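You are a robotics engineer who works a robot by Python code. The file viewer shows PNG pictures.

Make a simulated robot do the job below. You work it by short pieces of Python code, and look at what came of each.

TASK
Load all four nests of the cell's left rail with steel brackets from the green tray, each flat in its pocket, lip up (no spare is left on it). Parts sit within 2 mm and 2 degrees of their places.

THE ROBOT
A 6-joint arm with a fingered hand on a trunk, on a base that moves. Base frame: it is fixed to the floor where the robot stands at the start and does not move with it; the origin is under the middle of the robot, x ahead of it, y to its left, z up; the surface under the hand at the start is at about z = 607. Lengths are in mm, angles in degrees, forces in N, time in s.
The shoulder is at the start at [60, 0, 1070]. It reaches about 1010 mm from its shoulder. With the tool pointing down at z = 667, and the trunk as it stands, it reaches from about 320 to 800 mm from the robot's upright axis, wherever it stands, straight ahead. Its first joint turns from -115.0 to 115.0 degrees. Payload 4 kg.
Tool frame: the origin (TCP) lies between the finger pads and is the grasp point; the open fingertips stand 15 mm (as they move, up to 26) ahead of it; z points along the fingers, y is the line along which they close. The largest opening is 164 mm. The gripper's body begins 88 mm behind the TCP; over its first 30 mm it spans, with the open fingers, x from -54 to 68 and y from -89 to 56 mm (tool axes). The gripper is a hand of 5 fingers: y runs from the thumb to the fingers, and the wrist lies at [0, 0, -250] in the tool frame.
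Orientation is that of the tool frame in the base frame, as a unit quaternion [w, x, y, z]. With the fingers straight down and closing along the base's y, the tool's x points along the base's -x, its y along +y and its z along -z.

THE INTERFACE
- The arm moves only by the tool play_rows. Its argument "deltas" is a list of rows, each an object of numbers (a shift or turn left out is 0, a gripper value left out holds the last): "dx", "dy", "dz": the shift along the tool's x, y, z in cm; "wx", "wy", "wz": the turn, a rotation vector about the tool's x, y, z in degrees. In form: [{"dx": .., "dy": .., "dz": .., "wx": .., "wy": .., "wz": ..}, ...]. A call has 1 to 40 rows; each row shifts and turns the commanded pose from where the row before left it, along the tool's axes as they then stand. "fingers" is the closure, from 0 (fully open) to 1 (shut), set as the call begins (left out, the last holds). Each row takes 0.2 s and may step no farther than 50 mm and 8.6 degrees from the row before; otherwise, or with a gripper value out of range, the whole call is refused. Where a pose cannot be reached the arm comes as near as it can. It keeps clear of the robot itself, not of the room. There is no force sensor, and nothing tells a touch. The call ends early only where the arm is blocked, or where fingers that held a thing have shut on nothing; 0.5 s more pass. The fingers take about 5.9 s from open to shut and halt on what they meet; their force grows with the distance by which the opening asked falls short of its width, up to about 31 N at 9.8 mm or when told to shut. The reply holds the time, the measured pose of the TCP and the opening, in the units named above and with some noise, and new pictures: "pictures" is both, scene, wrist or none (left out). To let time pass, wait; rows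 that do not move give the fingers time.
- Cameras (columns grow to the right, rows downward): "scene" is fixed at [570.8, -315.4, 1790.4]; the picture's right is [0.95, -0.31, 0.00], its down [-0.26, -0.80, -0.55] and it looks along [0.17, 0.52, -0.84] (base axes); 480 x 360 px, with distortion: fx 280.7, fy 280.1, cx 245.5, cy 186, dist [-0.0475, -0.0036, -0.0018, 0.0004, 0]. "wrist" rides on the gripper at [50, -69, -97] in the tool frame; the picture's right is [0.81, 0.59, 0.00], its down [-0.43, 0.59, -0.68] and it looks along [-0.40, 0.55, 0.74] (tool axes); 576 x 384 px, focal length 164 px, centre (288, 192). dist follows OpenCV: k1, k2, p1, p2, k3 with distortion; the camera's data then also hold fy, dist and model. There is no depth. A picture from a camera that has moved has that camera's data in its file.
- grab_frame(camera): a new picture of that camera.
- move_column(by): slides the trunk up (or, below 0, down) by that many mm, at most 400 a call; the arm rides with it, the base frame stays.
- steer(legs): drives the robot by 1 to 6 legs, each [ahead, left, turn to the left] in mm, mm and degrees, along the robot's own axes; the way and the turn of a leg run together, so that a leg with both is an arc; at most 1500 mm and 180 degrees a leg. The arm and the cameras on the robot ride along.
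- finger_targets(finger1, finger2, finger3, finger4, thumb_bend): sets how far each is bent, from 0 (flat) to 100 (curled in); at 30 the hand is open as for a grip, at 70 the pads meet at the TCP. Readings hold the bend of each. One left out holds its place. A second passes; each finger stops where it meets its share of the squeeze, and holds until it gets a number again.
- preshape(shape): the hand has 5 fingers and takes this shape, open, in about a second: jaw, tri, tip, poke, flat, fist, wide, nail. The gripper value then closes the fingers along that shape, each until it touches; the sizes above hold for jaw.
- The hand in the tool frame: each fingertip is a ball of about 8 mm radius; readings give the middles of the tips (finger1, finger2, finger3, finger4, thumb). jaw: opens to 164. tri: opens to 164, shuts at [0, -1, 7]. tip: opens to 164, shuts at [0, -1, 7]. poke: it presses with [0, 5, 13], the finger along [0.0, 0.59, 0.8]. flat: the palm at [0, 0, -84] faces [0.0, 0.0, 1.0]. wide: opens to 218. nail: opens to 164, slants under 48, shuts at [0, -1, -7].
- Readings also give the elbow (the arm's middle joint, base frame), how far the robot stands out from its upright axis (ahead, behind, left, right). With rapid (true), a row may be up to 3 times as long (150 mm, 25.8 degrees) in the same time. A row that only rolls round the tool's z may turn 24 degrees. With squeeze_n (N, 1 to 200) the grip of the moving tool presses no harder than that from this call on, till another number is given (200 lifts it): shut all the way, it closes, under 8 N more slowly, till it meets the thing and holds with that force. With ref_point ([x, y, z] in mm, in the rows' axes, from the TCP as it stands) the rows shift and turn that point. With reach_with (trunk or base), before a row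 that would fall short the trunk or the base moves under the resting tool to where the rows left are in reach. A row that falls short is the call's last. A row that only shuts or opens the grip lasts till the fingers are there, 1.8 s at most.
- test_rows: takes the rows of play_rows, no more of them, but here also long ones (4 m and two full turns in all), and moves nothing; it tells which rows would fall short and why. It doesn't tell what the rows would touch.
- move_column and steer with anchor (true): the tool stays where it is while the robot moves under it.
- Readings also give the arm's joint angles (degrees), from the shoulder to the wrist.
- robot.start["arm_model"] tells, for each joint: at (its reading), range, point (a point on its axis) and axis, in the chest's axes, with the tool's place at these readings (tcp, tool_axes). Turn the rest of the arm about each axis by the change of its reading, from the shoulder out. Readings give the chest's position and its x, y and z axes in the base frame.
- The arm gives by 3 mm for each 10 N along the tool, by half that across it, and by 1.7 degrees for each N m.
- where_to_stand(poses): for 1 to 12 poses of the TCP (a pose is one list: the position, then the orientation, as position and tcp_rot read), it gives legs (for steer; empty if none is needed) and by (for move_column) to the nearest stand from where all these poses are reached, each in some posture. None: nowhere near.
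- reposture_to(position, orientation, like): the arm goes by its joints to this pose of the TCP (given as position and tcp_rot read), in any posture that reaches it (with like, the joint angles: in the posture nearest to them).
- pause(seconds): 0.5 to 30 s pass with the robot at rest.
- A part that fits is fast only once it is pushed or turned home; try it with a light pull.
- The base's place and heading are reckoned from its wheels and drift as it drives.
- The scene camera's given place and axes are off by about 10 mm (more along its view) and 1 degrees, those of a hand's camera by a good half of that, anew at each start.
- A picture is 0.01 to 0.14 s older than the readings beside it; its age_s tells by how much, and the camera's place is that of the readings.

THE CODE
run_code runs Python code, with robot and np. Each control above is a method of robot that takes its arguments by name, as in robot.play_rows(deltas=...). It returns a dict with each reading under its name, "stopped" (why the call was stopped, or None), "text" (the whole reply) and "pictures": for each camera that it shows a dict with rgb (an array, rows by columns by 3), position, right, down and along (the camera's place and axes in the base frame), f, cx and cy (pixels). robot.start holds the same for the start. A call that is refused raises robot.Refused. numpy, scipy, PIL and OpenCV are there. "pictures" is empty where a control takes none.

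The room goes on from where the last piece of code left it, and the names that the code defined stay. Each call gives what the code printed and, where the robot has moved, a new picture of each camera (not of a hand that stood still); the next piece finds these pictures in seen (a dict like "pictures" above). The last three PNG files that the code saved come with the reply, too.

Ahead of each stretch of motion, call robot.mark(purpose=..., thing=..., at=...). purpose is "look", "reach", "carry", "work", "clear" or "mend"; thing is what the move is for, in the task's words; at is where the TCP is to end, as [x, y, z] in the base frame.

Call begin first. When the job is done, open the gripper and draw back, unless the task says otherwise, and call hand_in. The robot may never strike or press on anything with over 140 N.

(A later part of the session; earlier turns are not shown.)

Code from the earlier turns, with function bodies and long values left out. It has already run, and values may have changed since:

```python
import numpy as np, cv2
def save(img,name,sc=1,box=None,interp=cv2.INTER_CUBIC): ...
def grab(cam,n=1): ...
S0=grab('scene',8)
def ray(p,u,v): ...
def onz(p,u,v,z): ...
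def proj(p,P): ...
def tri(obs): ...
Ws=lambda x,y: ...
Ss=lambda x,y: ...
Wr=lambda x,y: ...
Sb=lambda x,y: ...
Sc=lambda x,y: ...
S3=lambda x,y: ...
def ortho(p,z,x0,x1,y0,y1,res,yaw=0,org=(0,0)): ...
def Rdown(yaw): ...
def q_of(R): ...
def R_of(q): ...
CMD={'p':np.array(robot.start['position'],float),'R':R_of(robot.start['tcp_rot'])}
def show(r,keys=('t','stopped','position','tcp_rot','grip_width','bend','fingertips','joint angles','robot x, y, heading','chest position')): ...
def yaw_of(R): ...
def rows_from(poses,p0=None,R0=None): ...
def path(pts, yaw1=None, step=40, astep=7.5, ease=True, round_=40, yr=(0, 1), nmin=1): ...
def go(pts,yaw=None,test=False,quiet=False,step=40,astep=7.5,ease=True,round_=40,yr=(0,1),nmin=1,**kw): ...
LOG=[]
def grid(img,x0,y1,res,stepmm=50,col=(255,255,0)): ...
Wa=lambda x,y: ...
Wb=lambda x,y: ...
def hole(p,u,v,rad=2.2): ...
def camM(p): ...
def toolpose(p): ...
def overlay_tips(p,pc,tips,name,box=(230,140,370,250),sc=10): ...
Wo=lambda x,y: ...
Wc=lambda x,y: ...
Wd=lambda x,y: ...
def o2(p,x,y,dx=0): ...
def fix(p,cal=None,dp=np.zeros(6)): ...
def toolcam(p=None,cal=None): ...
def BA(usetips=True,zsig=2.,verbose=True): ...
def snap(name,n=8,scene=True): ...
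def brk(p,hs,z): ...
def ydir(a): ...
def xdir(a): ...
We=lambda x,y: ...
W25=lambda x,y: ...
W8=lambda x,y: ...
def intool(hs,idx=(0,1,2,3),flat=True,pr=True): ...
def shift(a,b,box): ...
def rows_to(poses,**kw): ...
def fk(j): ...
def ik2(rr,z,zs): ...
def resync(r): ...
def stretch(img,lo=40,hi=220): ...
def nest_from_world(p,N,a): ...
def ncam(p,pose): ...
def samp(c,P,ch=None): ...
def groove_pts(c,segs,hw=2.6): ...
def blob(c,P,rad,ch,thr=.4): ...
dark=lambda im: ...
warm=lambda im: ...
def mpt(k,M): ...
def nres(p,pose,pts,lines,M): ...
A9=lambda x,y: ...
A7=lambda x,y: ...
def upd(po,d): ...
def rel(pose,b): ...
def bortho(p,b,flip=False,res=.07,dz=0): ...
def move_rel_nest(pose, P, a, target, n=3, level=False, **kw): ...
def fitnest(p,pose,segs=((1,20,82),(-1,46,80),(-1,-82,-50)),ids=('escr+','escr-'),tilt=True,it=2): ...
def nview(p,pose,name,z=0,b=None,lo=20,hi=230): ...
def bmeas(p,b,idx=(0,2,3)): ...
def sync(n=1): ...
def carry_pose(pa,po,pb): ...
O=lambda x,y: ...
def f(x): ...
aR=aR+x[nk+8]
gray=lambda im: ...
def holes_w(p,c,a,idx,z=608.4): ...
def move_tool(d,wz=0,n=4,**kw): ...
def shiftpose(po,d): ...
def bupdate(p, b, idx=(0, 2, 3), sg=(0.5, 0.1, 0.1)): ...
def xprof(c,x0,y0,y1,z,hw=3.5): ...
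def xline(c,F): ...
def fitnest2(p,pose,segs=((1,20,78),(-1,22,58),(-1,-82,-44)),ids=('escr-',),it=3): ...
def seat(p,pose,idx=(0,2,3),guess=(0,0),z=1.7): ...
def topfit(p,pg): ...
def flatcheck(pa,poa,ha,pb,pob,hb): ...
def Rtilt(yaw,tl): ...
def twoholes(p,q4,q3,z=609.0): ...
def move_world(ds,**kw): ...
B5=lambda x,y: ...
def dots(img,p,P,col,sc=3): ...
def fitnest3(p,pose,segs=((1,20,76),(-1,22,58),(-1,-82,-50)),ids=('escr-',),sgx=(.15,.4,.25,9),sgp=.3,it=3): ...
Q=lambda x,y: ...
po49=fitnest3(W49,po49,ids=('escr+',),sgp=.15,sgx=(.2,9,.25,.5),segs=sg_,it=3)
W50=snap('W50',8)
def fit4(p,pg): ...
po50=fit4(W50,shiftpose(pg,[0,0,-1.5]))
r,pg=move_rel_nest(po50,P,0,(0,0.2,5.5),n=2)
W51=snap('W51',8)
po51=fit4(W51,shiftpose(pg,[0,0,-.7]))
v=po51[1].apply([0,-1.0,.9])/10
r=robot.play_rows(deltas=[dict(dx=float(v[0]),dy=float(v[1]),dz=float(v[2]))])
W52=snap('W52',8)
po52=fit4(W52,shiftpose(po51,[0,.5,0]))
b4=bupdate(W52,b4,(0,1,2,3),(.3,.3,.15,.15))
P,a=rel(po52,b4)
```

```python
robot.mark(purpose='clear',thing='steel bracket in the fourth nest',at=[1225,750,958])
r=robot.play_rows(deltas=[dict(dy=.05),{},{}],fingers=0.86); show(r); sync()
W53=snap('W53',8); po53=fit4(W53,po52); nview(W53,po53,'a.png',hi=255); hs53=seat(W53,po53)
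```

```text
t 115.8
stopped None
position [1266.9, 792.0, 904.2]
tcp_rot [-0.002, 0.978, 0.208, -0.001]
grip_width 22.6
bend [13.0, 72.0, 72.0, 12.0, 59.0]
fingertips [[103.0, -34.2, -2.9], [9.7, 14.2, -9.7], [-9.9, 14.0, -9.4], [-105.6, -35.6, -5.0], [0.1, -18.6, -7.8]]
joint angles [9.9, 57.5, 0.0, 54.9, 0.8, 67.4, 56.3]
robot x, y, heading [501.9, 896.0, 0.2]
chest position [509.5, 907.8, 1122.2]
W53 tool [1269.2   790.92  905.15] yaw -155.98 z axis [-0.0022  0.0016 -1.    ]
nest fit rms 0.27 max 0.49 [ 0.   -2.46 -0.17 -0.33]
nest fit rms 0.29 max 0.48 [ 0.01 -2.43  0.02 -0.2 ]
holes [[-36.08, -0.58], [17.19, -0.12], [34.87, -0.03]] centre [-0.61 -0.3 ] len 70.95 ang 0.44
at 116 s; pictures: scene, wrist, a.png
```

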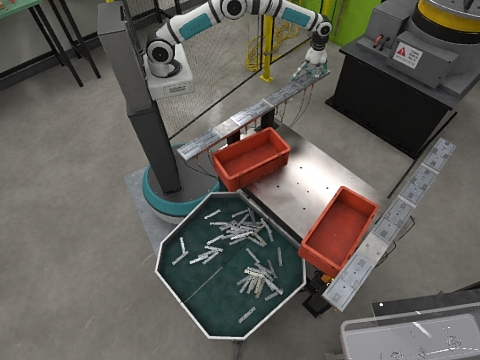

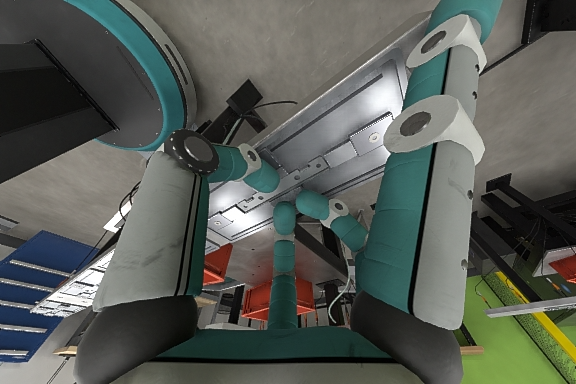

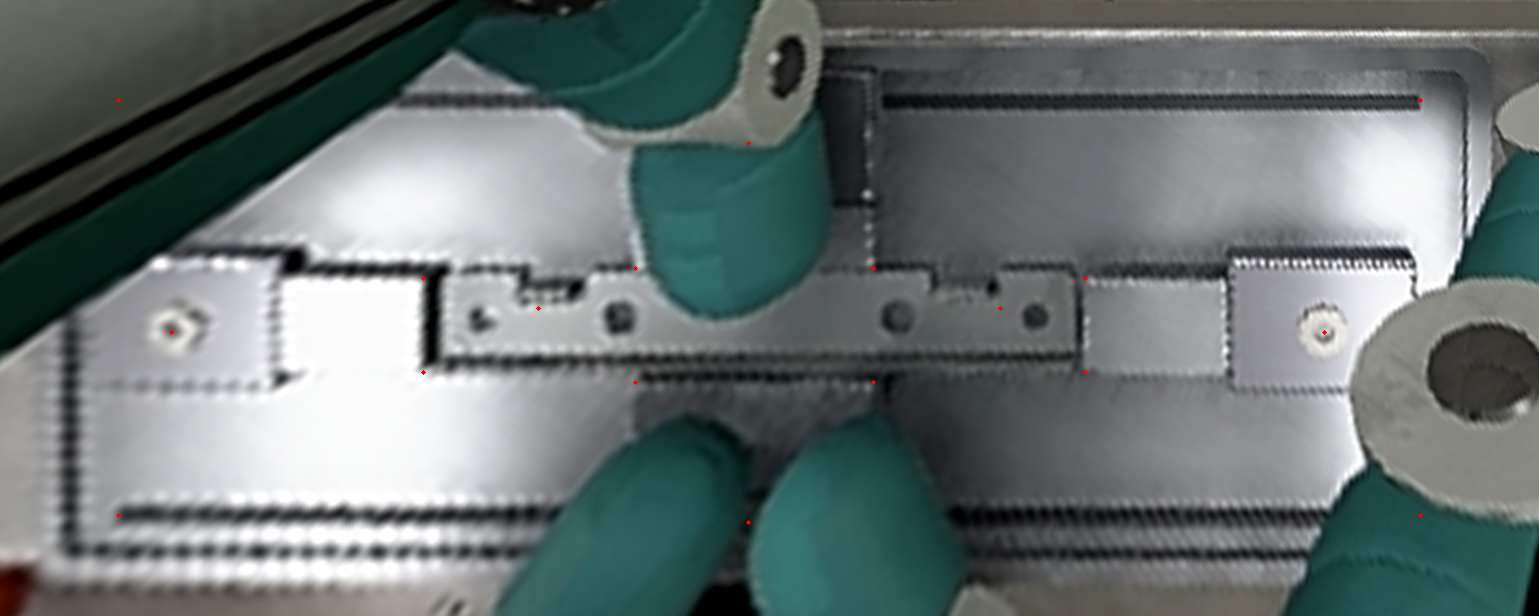

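```python
t,R=toolpose(W53); N4w=t+R.apply(po53[0]); print('N4',N4w)
p0=CMD['p'].copy(); g=p0-50*xdir(aR)-15*ydir(aR)+[0,0,55]
r=go([p0+[0,0,38],g],CMD['yaw'],step=25,round_=25); sync()
W54=snap('W54',8); pg=carry_pose(W53,po53,W54)
po54=fitnest(W54,pg,segs=[(1,-66,-18),(1,18,42),(-1,-54,-18),(-1,18,76)],ids=('sscr+','sscr-','escr+'),it=3); nview(W54,po54,'a.png'); hs54=seat(W54,po54,(0,1,2,3))
flatcheck(W53,po53,hs53,W54,po54,hs54)
# where would the nests show from some drawn-back poses?
NS=[N4w-d*xdir(aR) for d in (691.5,409,204.6,0)]
for tcp,yw in [((1000,660,1060),-156),((1000,660,1060),-200),((1020,680,1080),-211),((1050,690,1060),-211)]:
    Rr=Rdown(yw); print(tcp,yw,proj(toolcam(),[Rr.inv().apply(N-np.array(tcp)) for N in NS]).round(0).tolist())
```

```text
N4 [1264.54187075  792.58929159  902.57834563]
t 117.4
stopped None
position [1225.2, 759.7, 960.2]
tcp_rot [0.0, 0.978, 0.208, 0.0]
grip_width 23.1
bend [0.0, 71.0, 70.0, 0.0, 58.0]
fingertips [[113.2, -36.1, -11.1], [11.1, 15.8, -8.7], [-12.6, 16.2, -8.6], [-113.1, -37.4, -10.5], [0.1, -19.7, -7.4]]
joint angles [13.2, 46.9, 0.0, 65.8, 0.8, 67.0, 53.0]
robot x, y, heading [501.9, 896.0, 0.2]
chest position [509.1, 907.6, 1122.2]
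rows 6 err [-1.7  1.3  1. ] yaw -155.99
W54 tool [1227.83  758.82  961.19] yaw -155.94 z axis [ 7.e-04  7.e-04 -1.e+00]
nest fit rms 0.07 max 0.24
holes [[-36.15, -1.24], [-18.12, -0.24], [17.41, -0.12], [35.05, 0.07]] centre [-0.55 -0.58] len 71.21 ang 1.06
[-36.35  -1.09   1.35]
[17.35  0.04  2.04]
[34.96  0.21  2.09]
(1000, 660, 1060) -156 [[147.0, 212.0], [226.0, 150.0], [340.0, 61.0], [612.0, -154.0]]
(1000, 660, 1060) -200 [[258.0, 249.0], [267.0, 177.0], [286.0, 30.0], [423.0, -1033.0]]
(1020, 680, 1080) -211 [[286.0, 249.0], [284.0, 183.0], [281.0, 61.0], [266.0, -509.0]]
(1050, 690, 1060) -211 [[285.0, 259.0], [283.0, 200.0], [279.0, 93.0], [262.0, -379.0]]
at 117 s; pictures: scene, wrist, a.png
```

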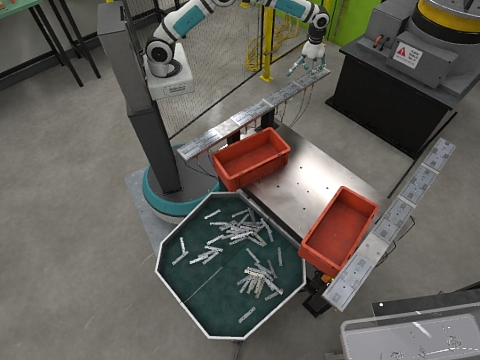

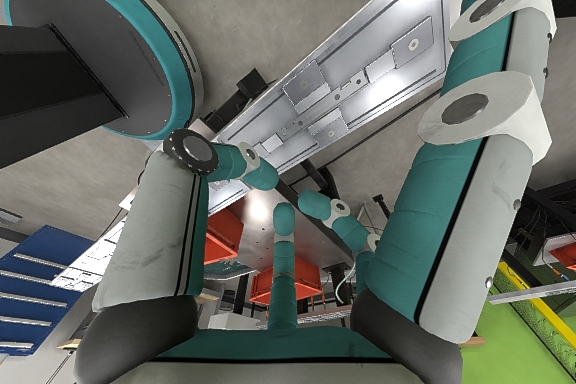

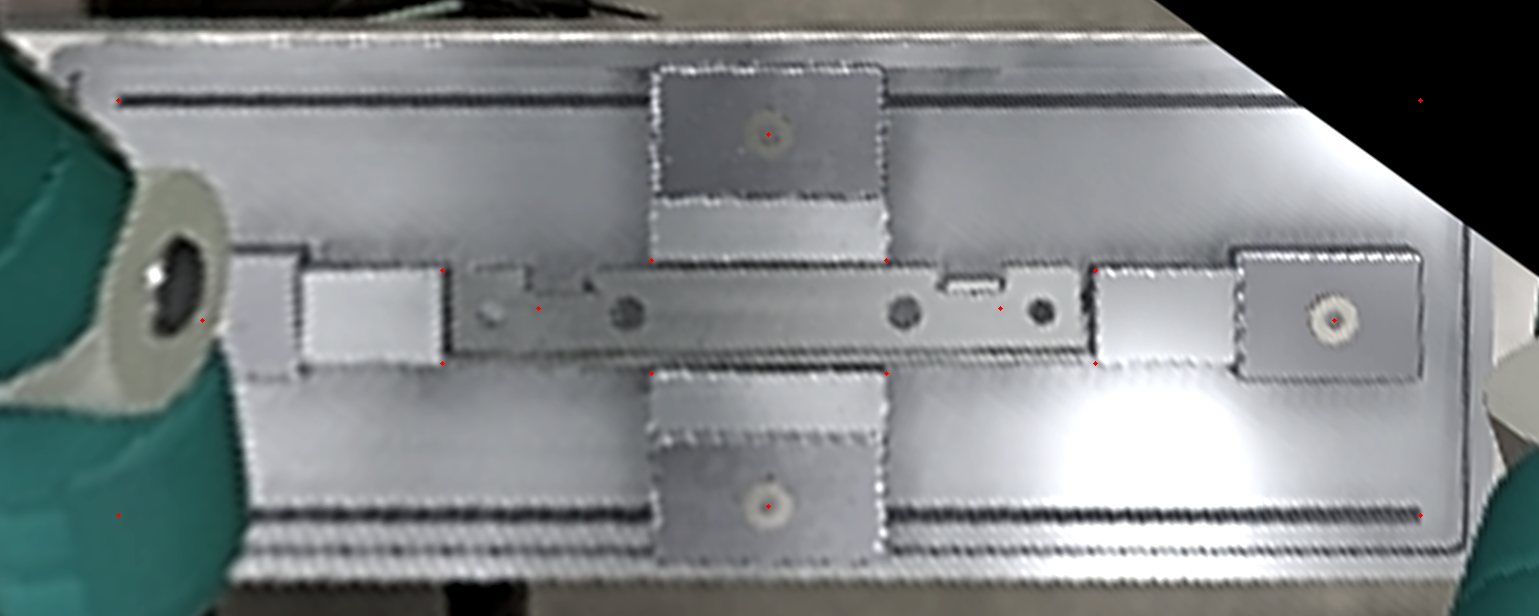

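```python
g=np.array([995,655,1055.]); yw=-188
print(proj(toolcam(),[Rdown(yw).inv().apply(N-g) for N in NS]).round(0).tolist())
robot.mark(purpose='clear',thing='the loaded left rail',at=[float(v) for v in g])
pts=[(1130,715,1020),g]
go(pts,yw,step=30,round_=80,test=True)
r=go(pts,yw,step=30,round_=80,fingers=0.0,squeeze_n=200); sync()
```

```text
[[229.0, 245.0], [254.0, 171.0], [304.0, 23.0], [644.0, -976.0]]
11 every row is in reach
fingertips at the last pose, as now bent (base frame): [[1113.0, 674.0, 1065.0], [1005.0, 637.0, 1062.0], [982.0, 640.0, 1062.0], [889.0, 707.0, 1064.0], [999.0, 674.0, 1061.0]]
t 120.7
stopped None
position [994.4, 655.8, 1054.2]
tcp_rot [0.001, 0.997, -0.072, 0.001]
grip_width 163.3
bend [0.0, 30.0, 30.0, 0.0, 30.0]
fingertips [[113.2, -36.1, -11.1], [53.1, 73.0, 6.8], [-52.3, 72.8, 6.5], [-113.6, -36.3, -10.5], [-0.3, -89.9, 6.4]]
joint angles [31.2, 13.0, 0.0, 104.4, 0.7, 62.4, 67.2]
robot x, y, heading [501.9, 896.0, 0.2]
chest position [508.7, 906.7, 1121.6]
rows 11 err [-0.6  0.8 -0.8] yaw 171.74
at 121 s; pictures: scene, wrist
```

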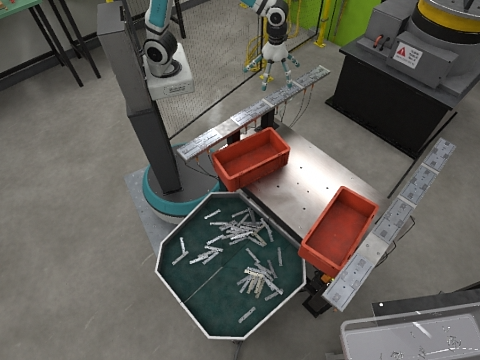

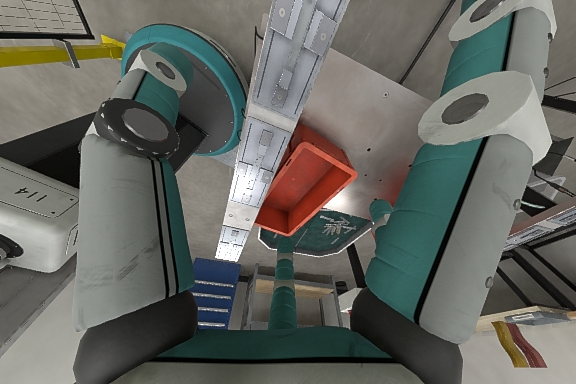

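```python
W55=snap('W55',10); S=grab('scene',8)
pc=fix(W55)
save(np.vstack([stretch(ortho(pc,N[2]+2,-110,110,-42,42,0.2,aR,N[:2]),20,255) for N in NS[:3]]),'a.png')
save(np.vstack([ortho(p,900,-20,930,-60,60,0.6,23,(548,467)) for p in (S0,S)]),'b.png')
save(W55['rgb'],'c.png',5,(170,0,400,290))
```

```text
W55 tool [ 996.3   651.88 1054.32] yaw 171.66 z axis [ 0.0044 -0.0052 -1.    ]
at 121 s; pictures: a.png, b.png, c.png
```

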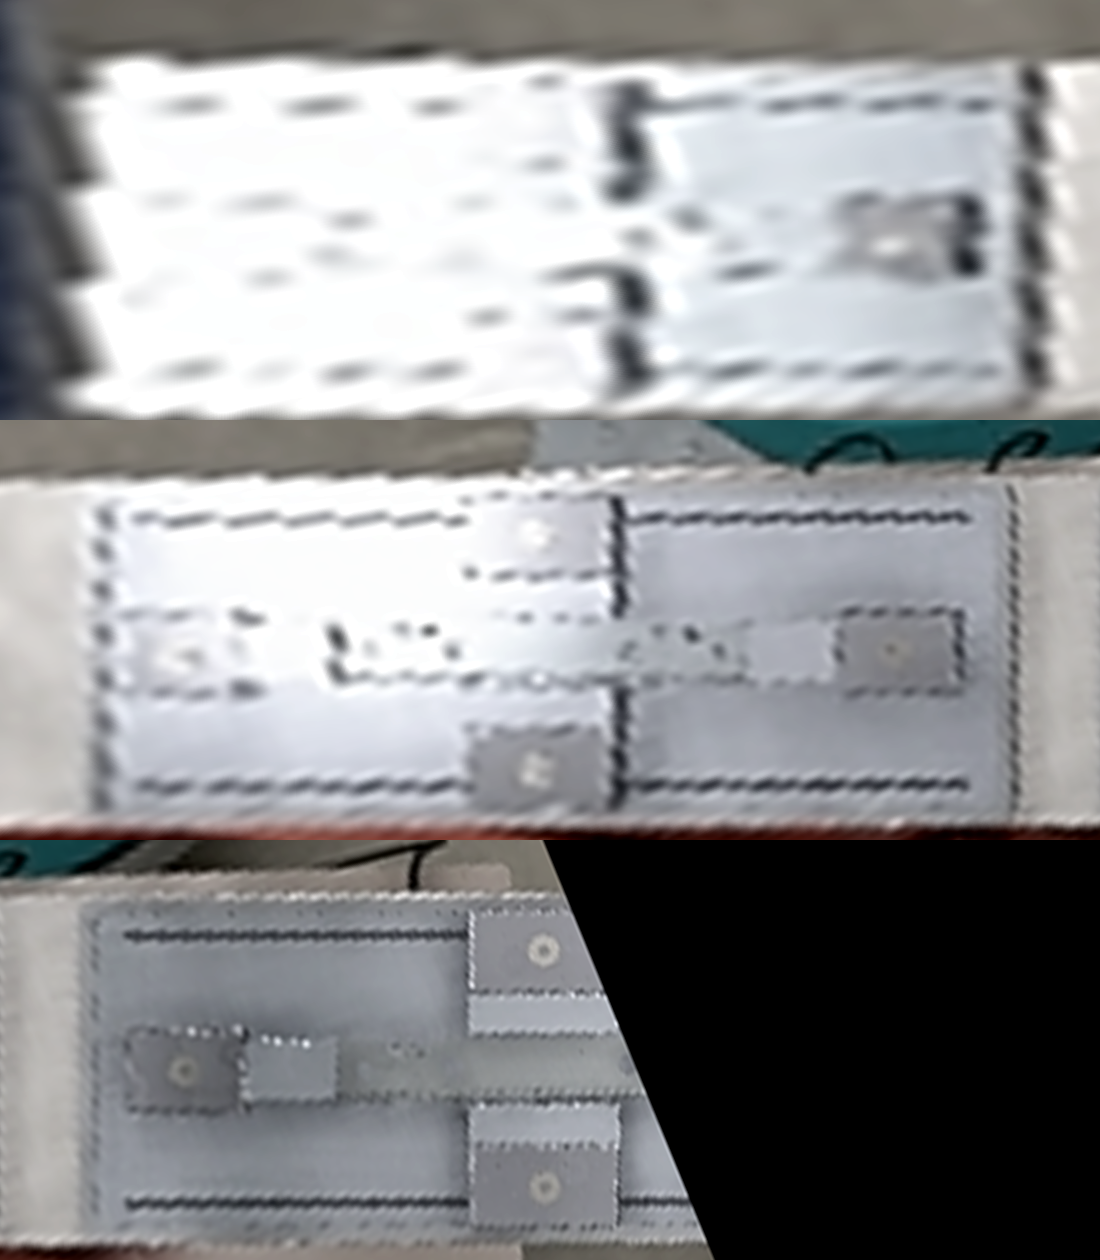

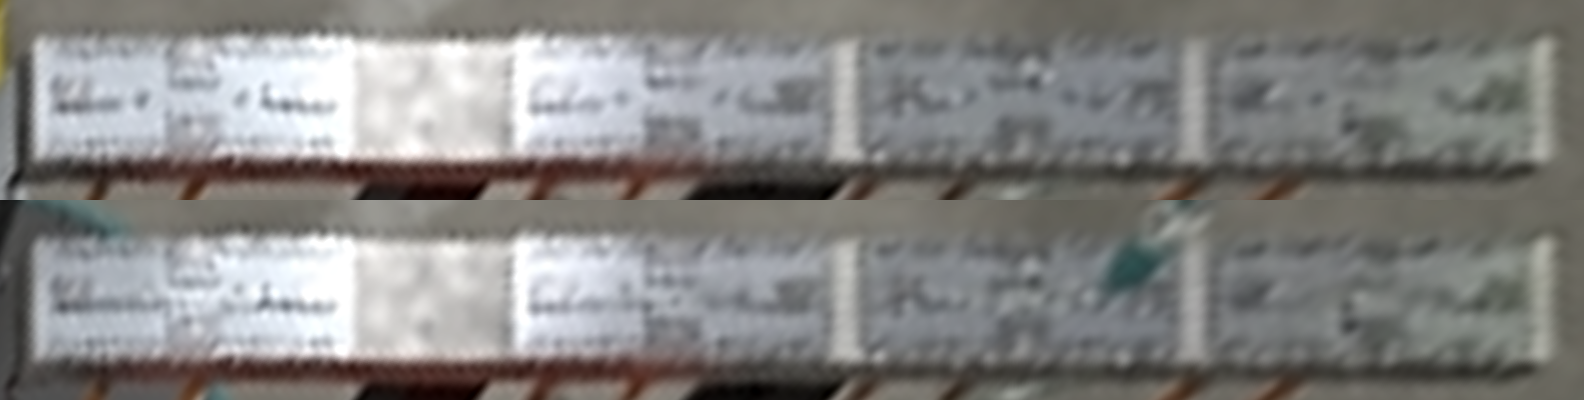

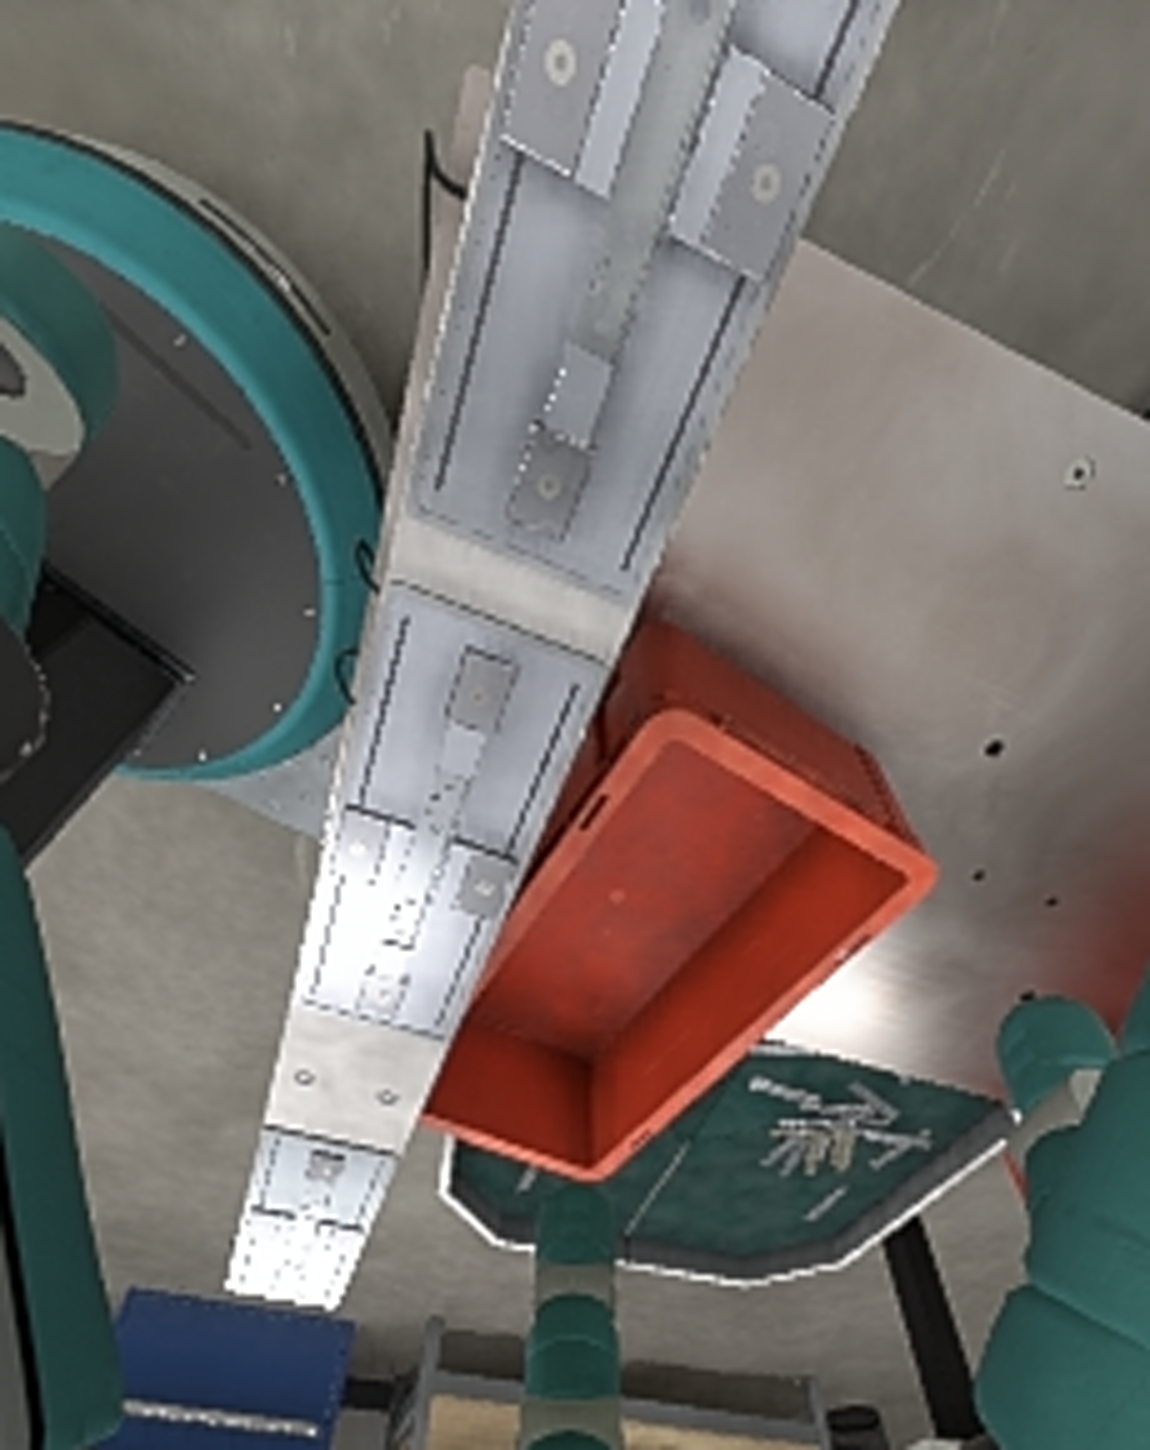

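```python
L={e['name']:e for e in LOG}
def strip(p,x): return ortho(p,900,x-50,x+50,-14,14,1.0,23,(548,467)).astype(float).mean(2)
for x,nm in [(96,'W16'),(381,'W27'),(588,'W42')]:
    a,b_,c=strip(S,x),strip(L[nm]['s'],x),strip(S0,x); n=lambda v:v-v.mean()
    print(nm,'now vs just placed',np.std(n(a)-n(b_)).round(2),'now vs empty',np.std(n(a)-n(c)).round(2))
save(np.hstack([ortho(p,608,280,950,-260,460,0.9) for p in (L['W10']['s'],S)]),'a.png')
```

```text
W16 now vs just placed 9.14 now vs empty 21.21
W27 now vs just placed 3.16 now vs empty 12.9
W42 now vs just placed 1.74 now vs empty 9.14
at 121 s; pictures: a.png
```

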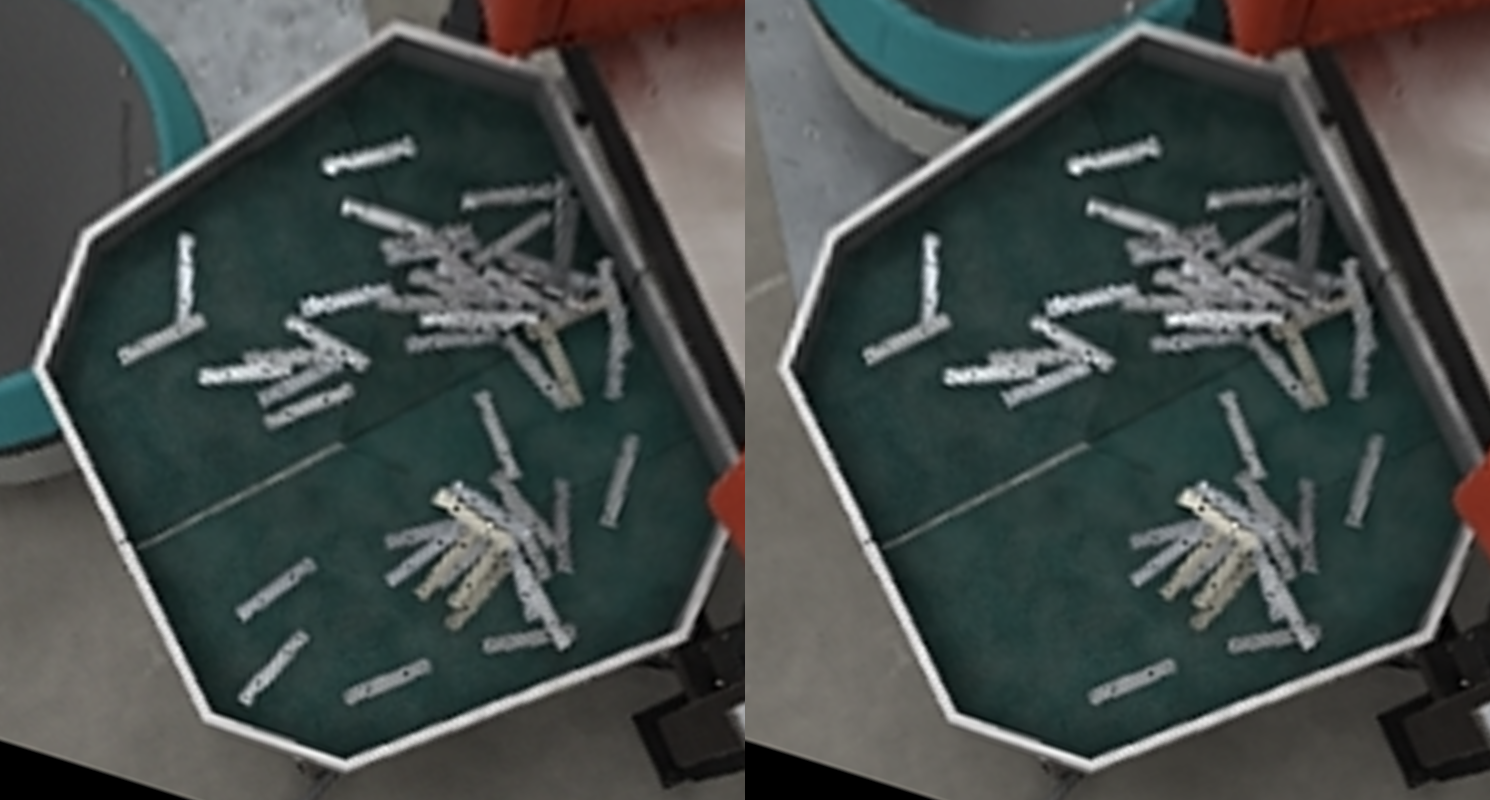

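```python
ims=[ortho(p,900,0,200,-38,38,0.28,23,(548,467)) for p in (S0,L['W16']['s'],L['W27']['s'],L['W36']['s'],L['W50']['s'],S)]
save(np.vstack([np.hstack(ims[i:i+2]) for i in (0,2,4)]),'a.png')
for nm in ('W27','W36','W50'): print(nm,shift(L['W16']['s'],L[nm]['s'],(188,136,212,152)))
print(shift(L['W16']['s'],S,(188,136,212,152)))
```

```text
W27 [0. 0.]
W36 [-0.02  0.02]
W50 [0.   0.01]
[-0.01  0.1 ]
at 121 s; pictures: a.png
```

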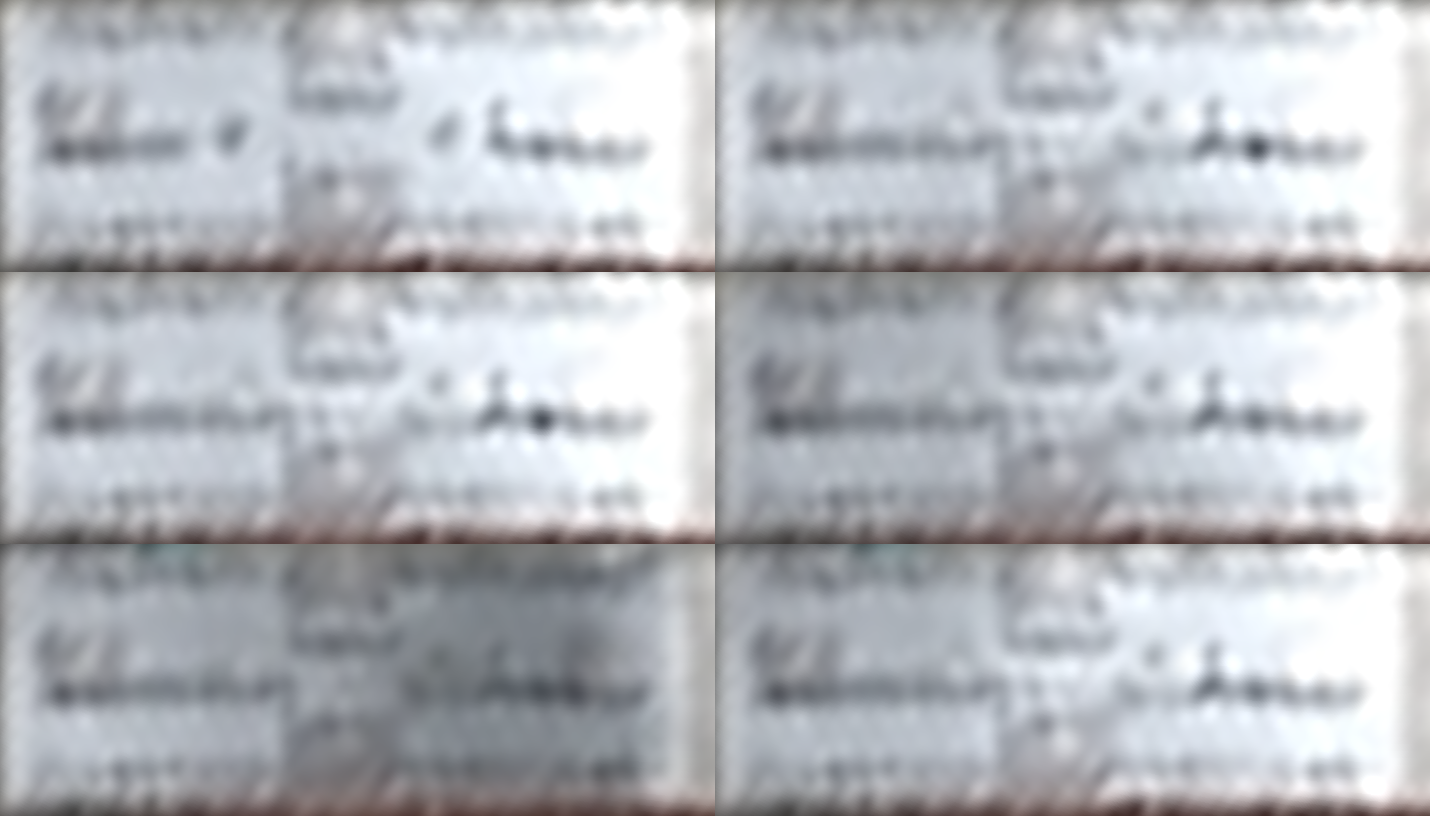

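Request:
hand_in()

```text
Handed in.
```

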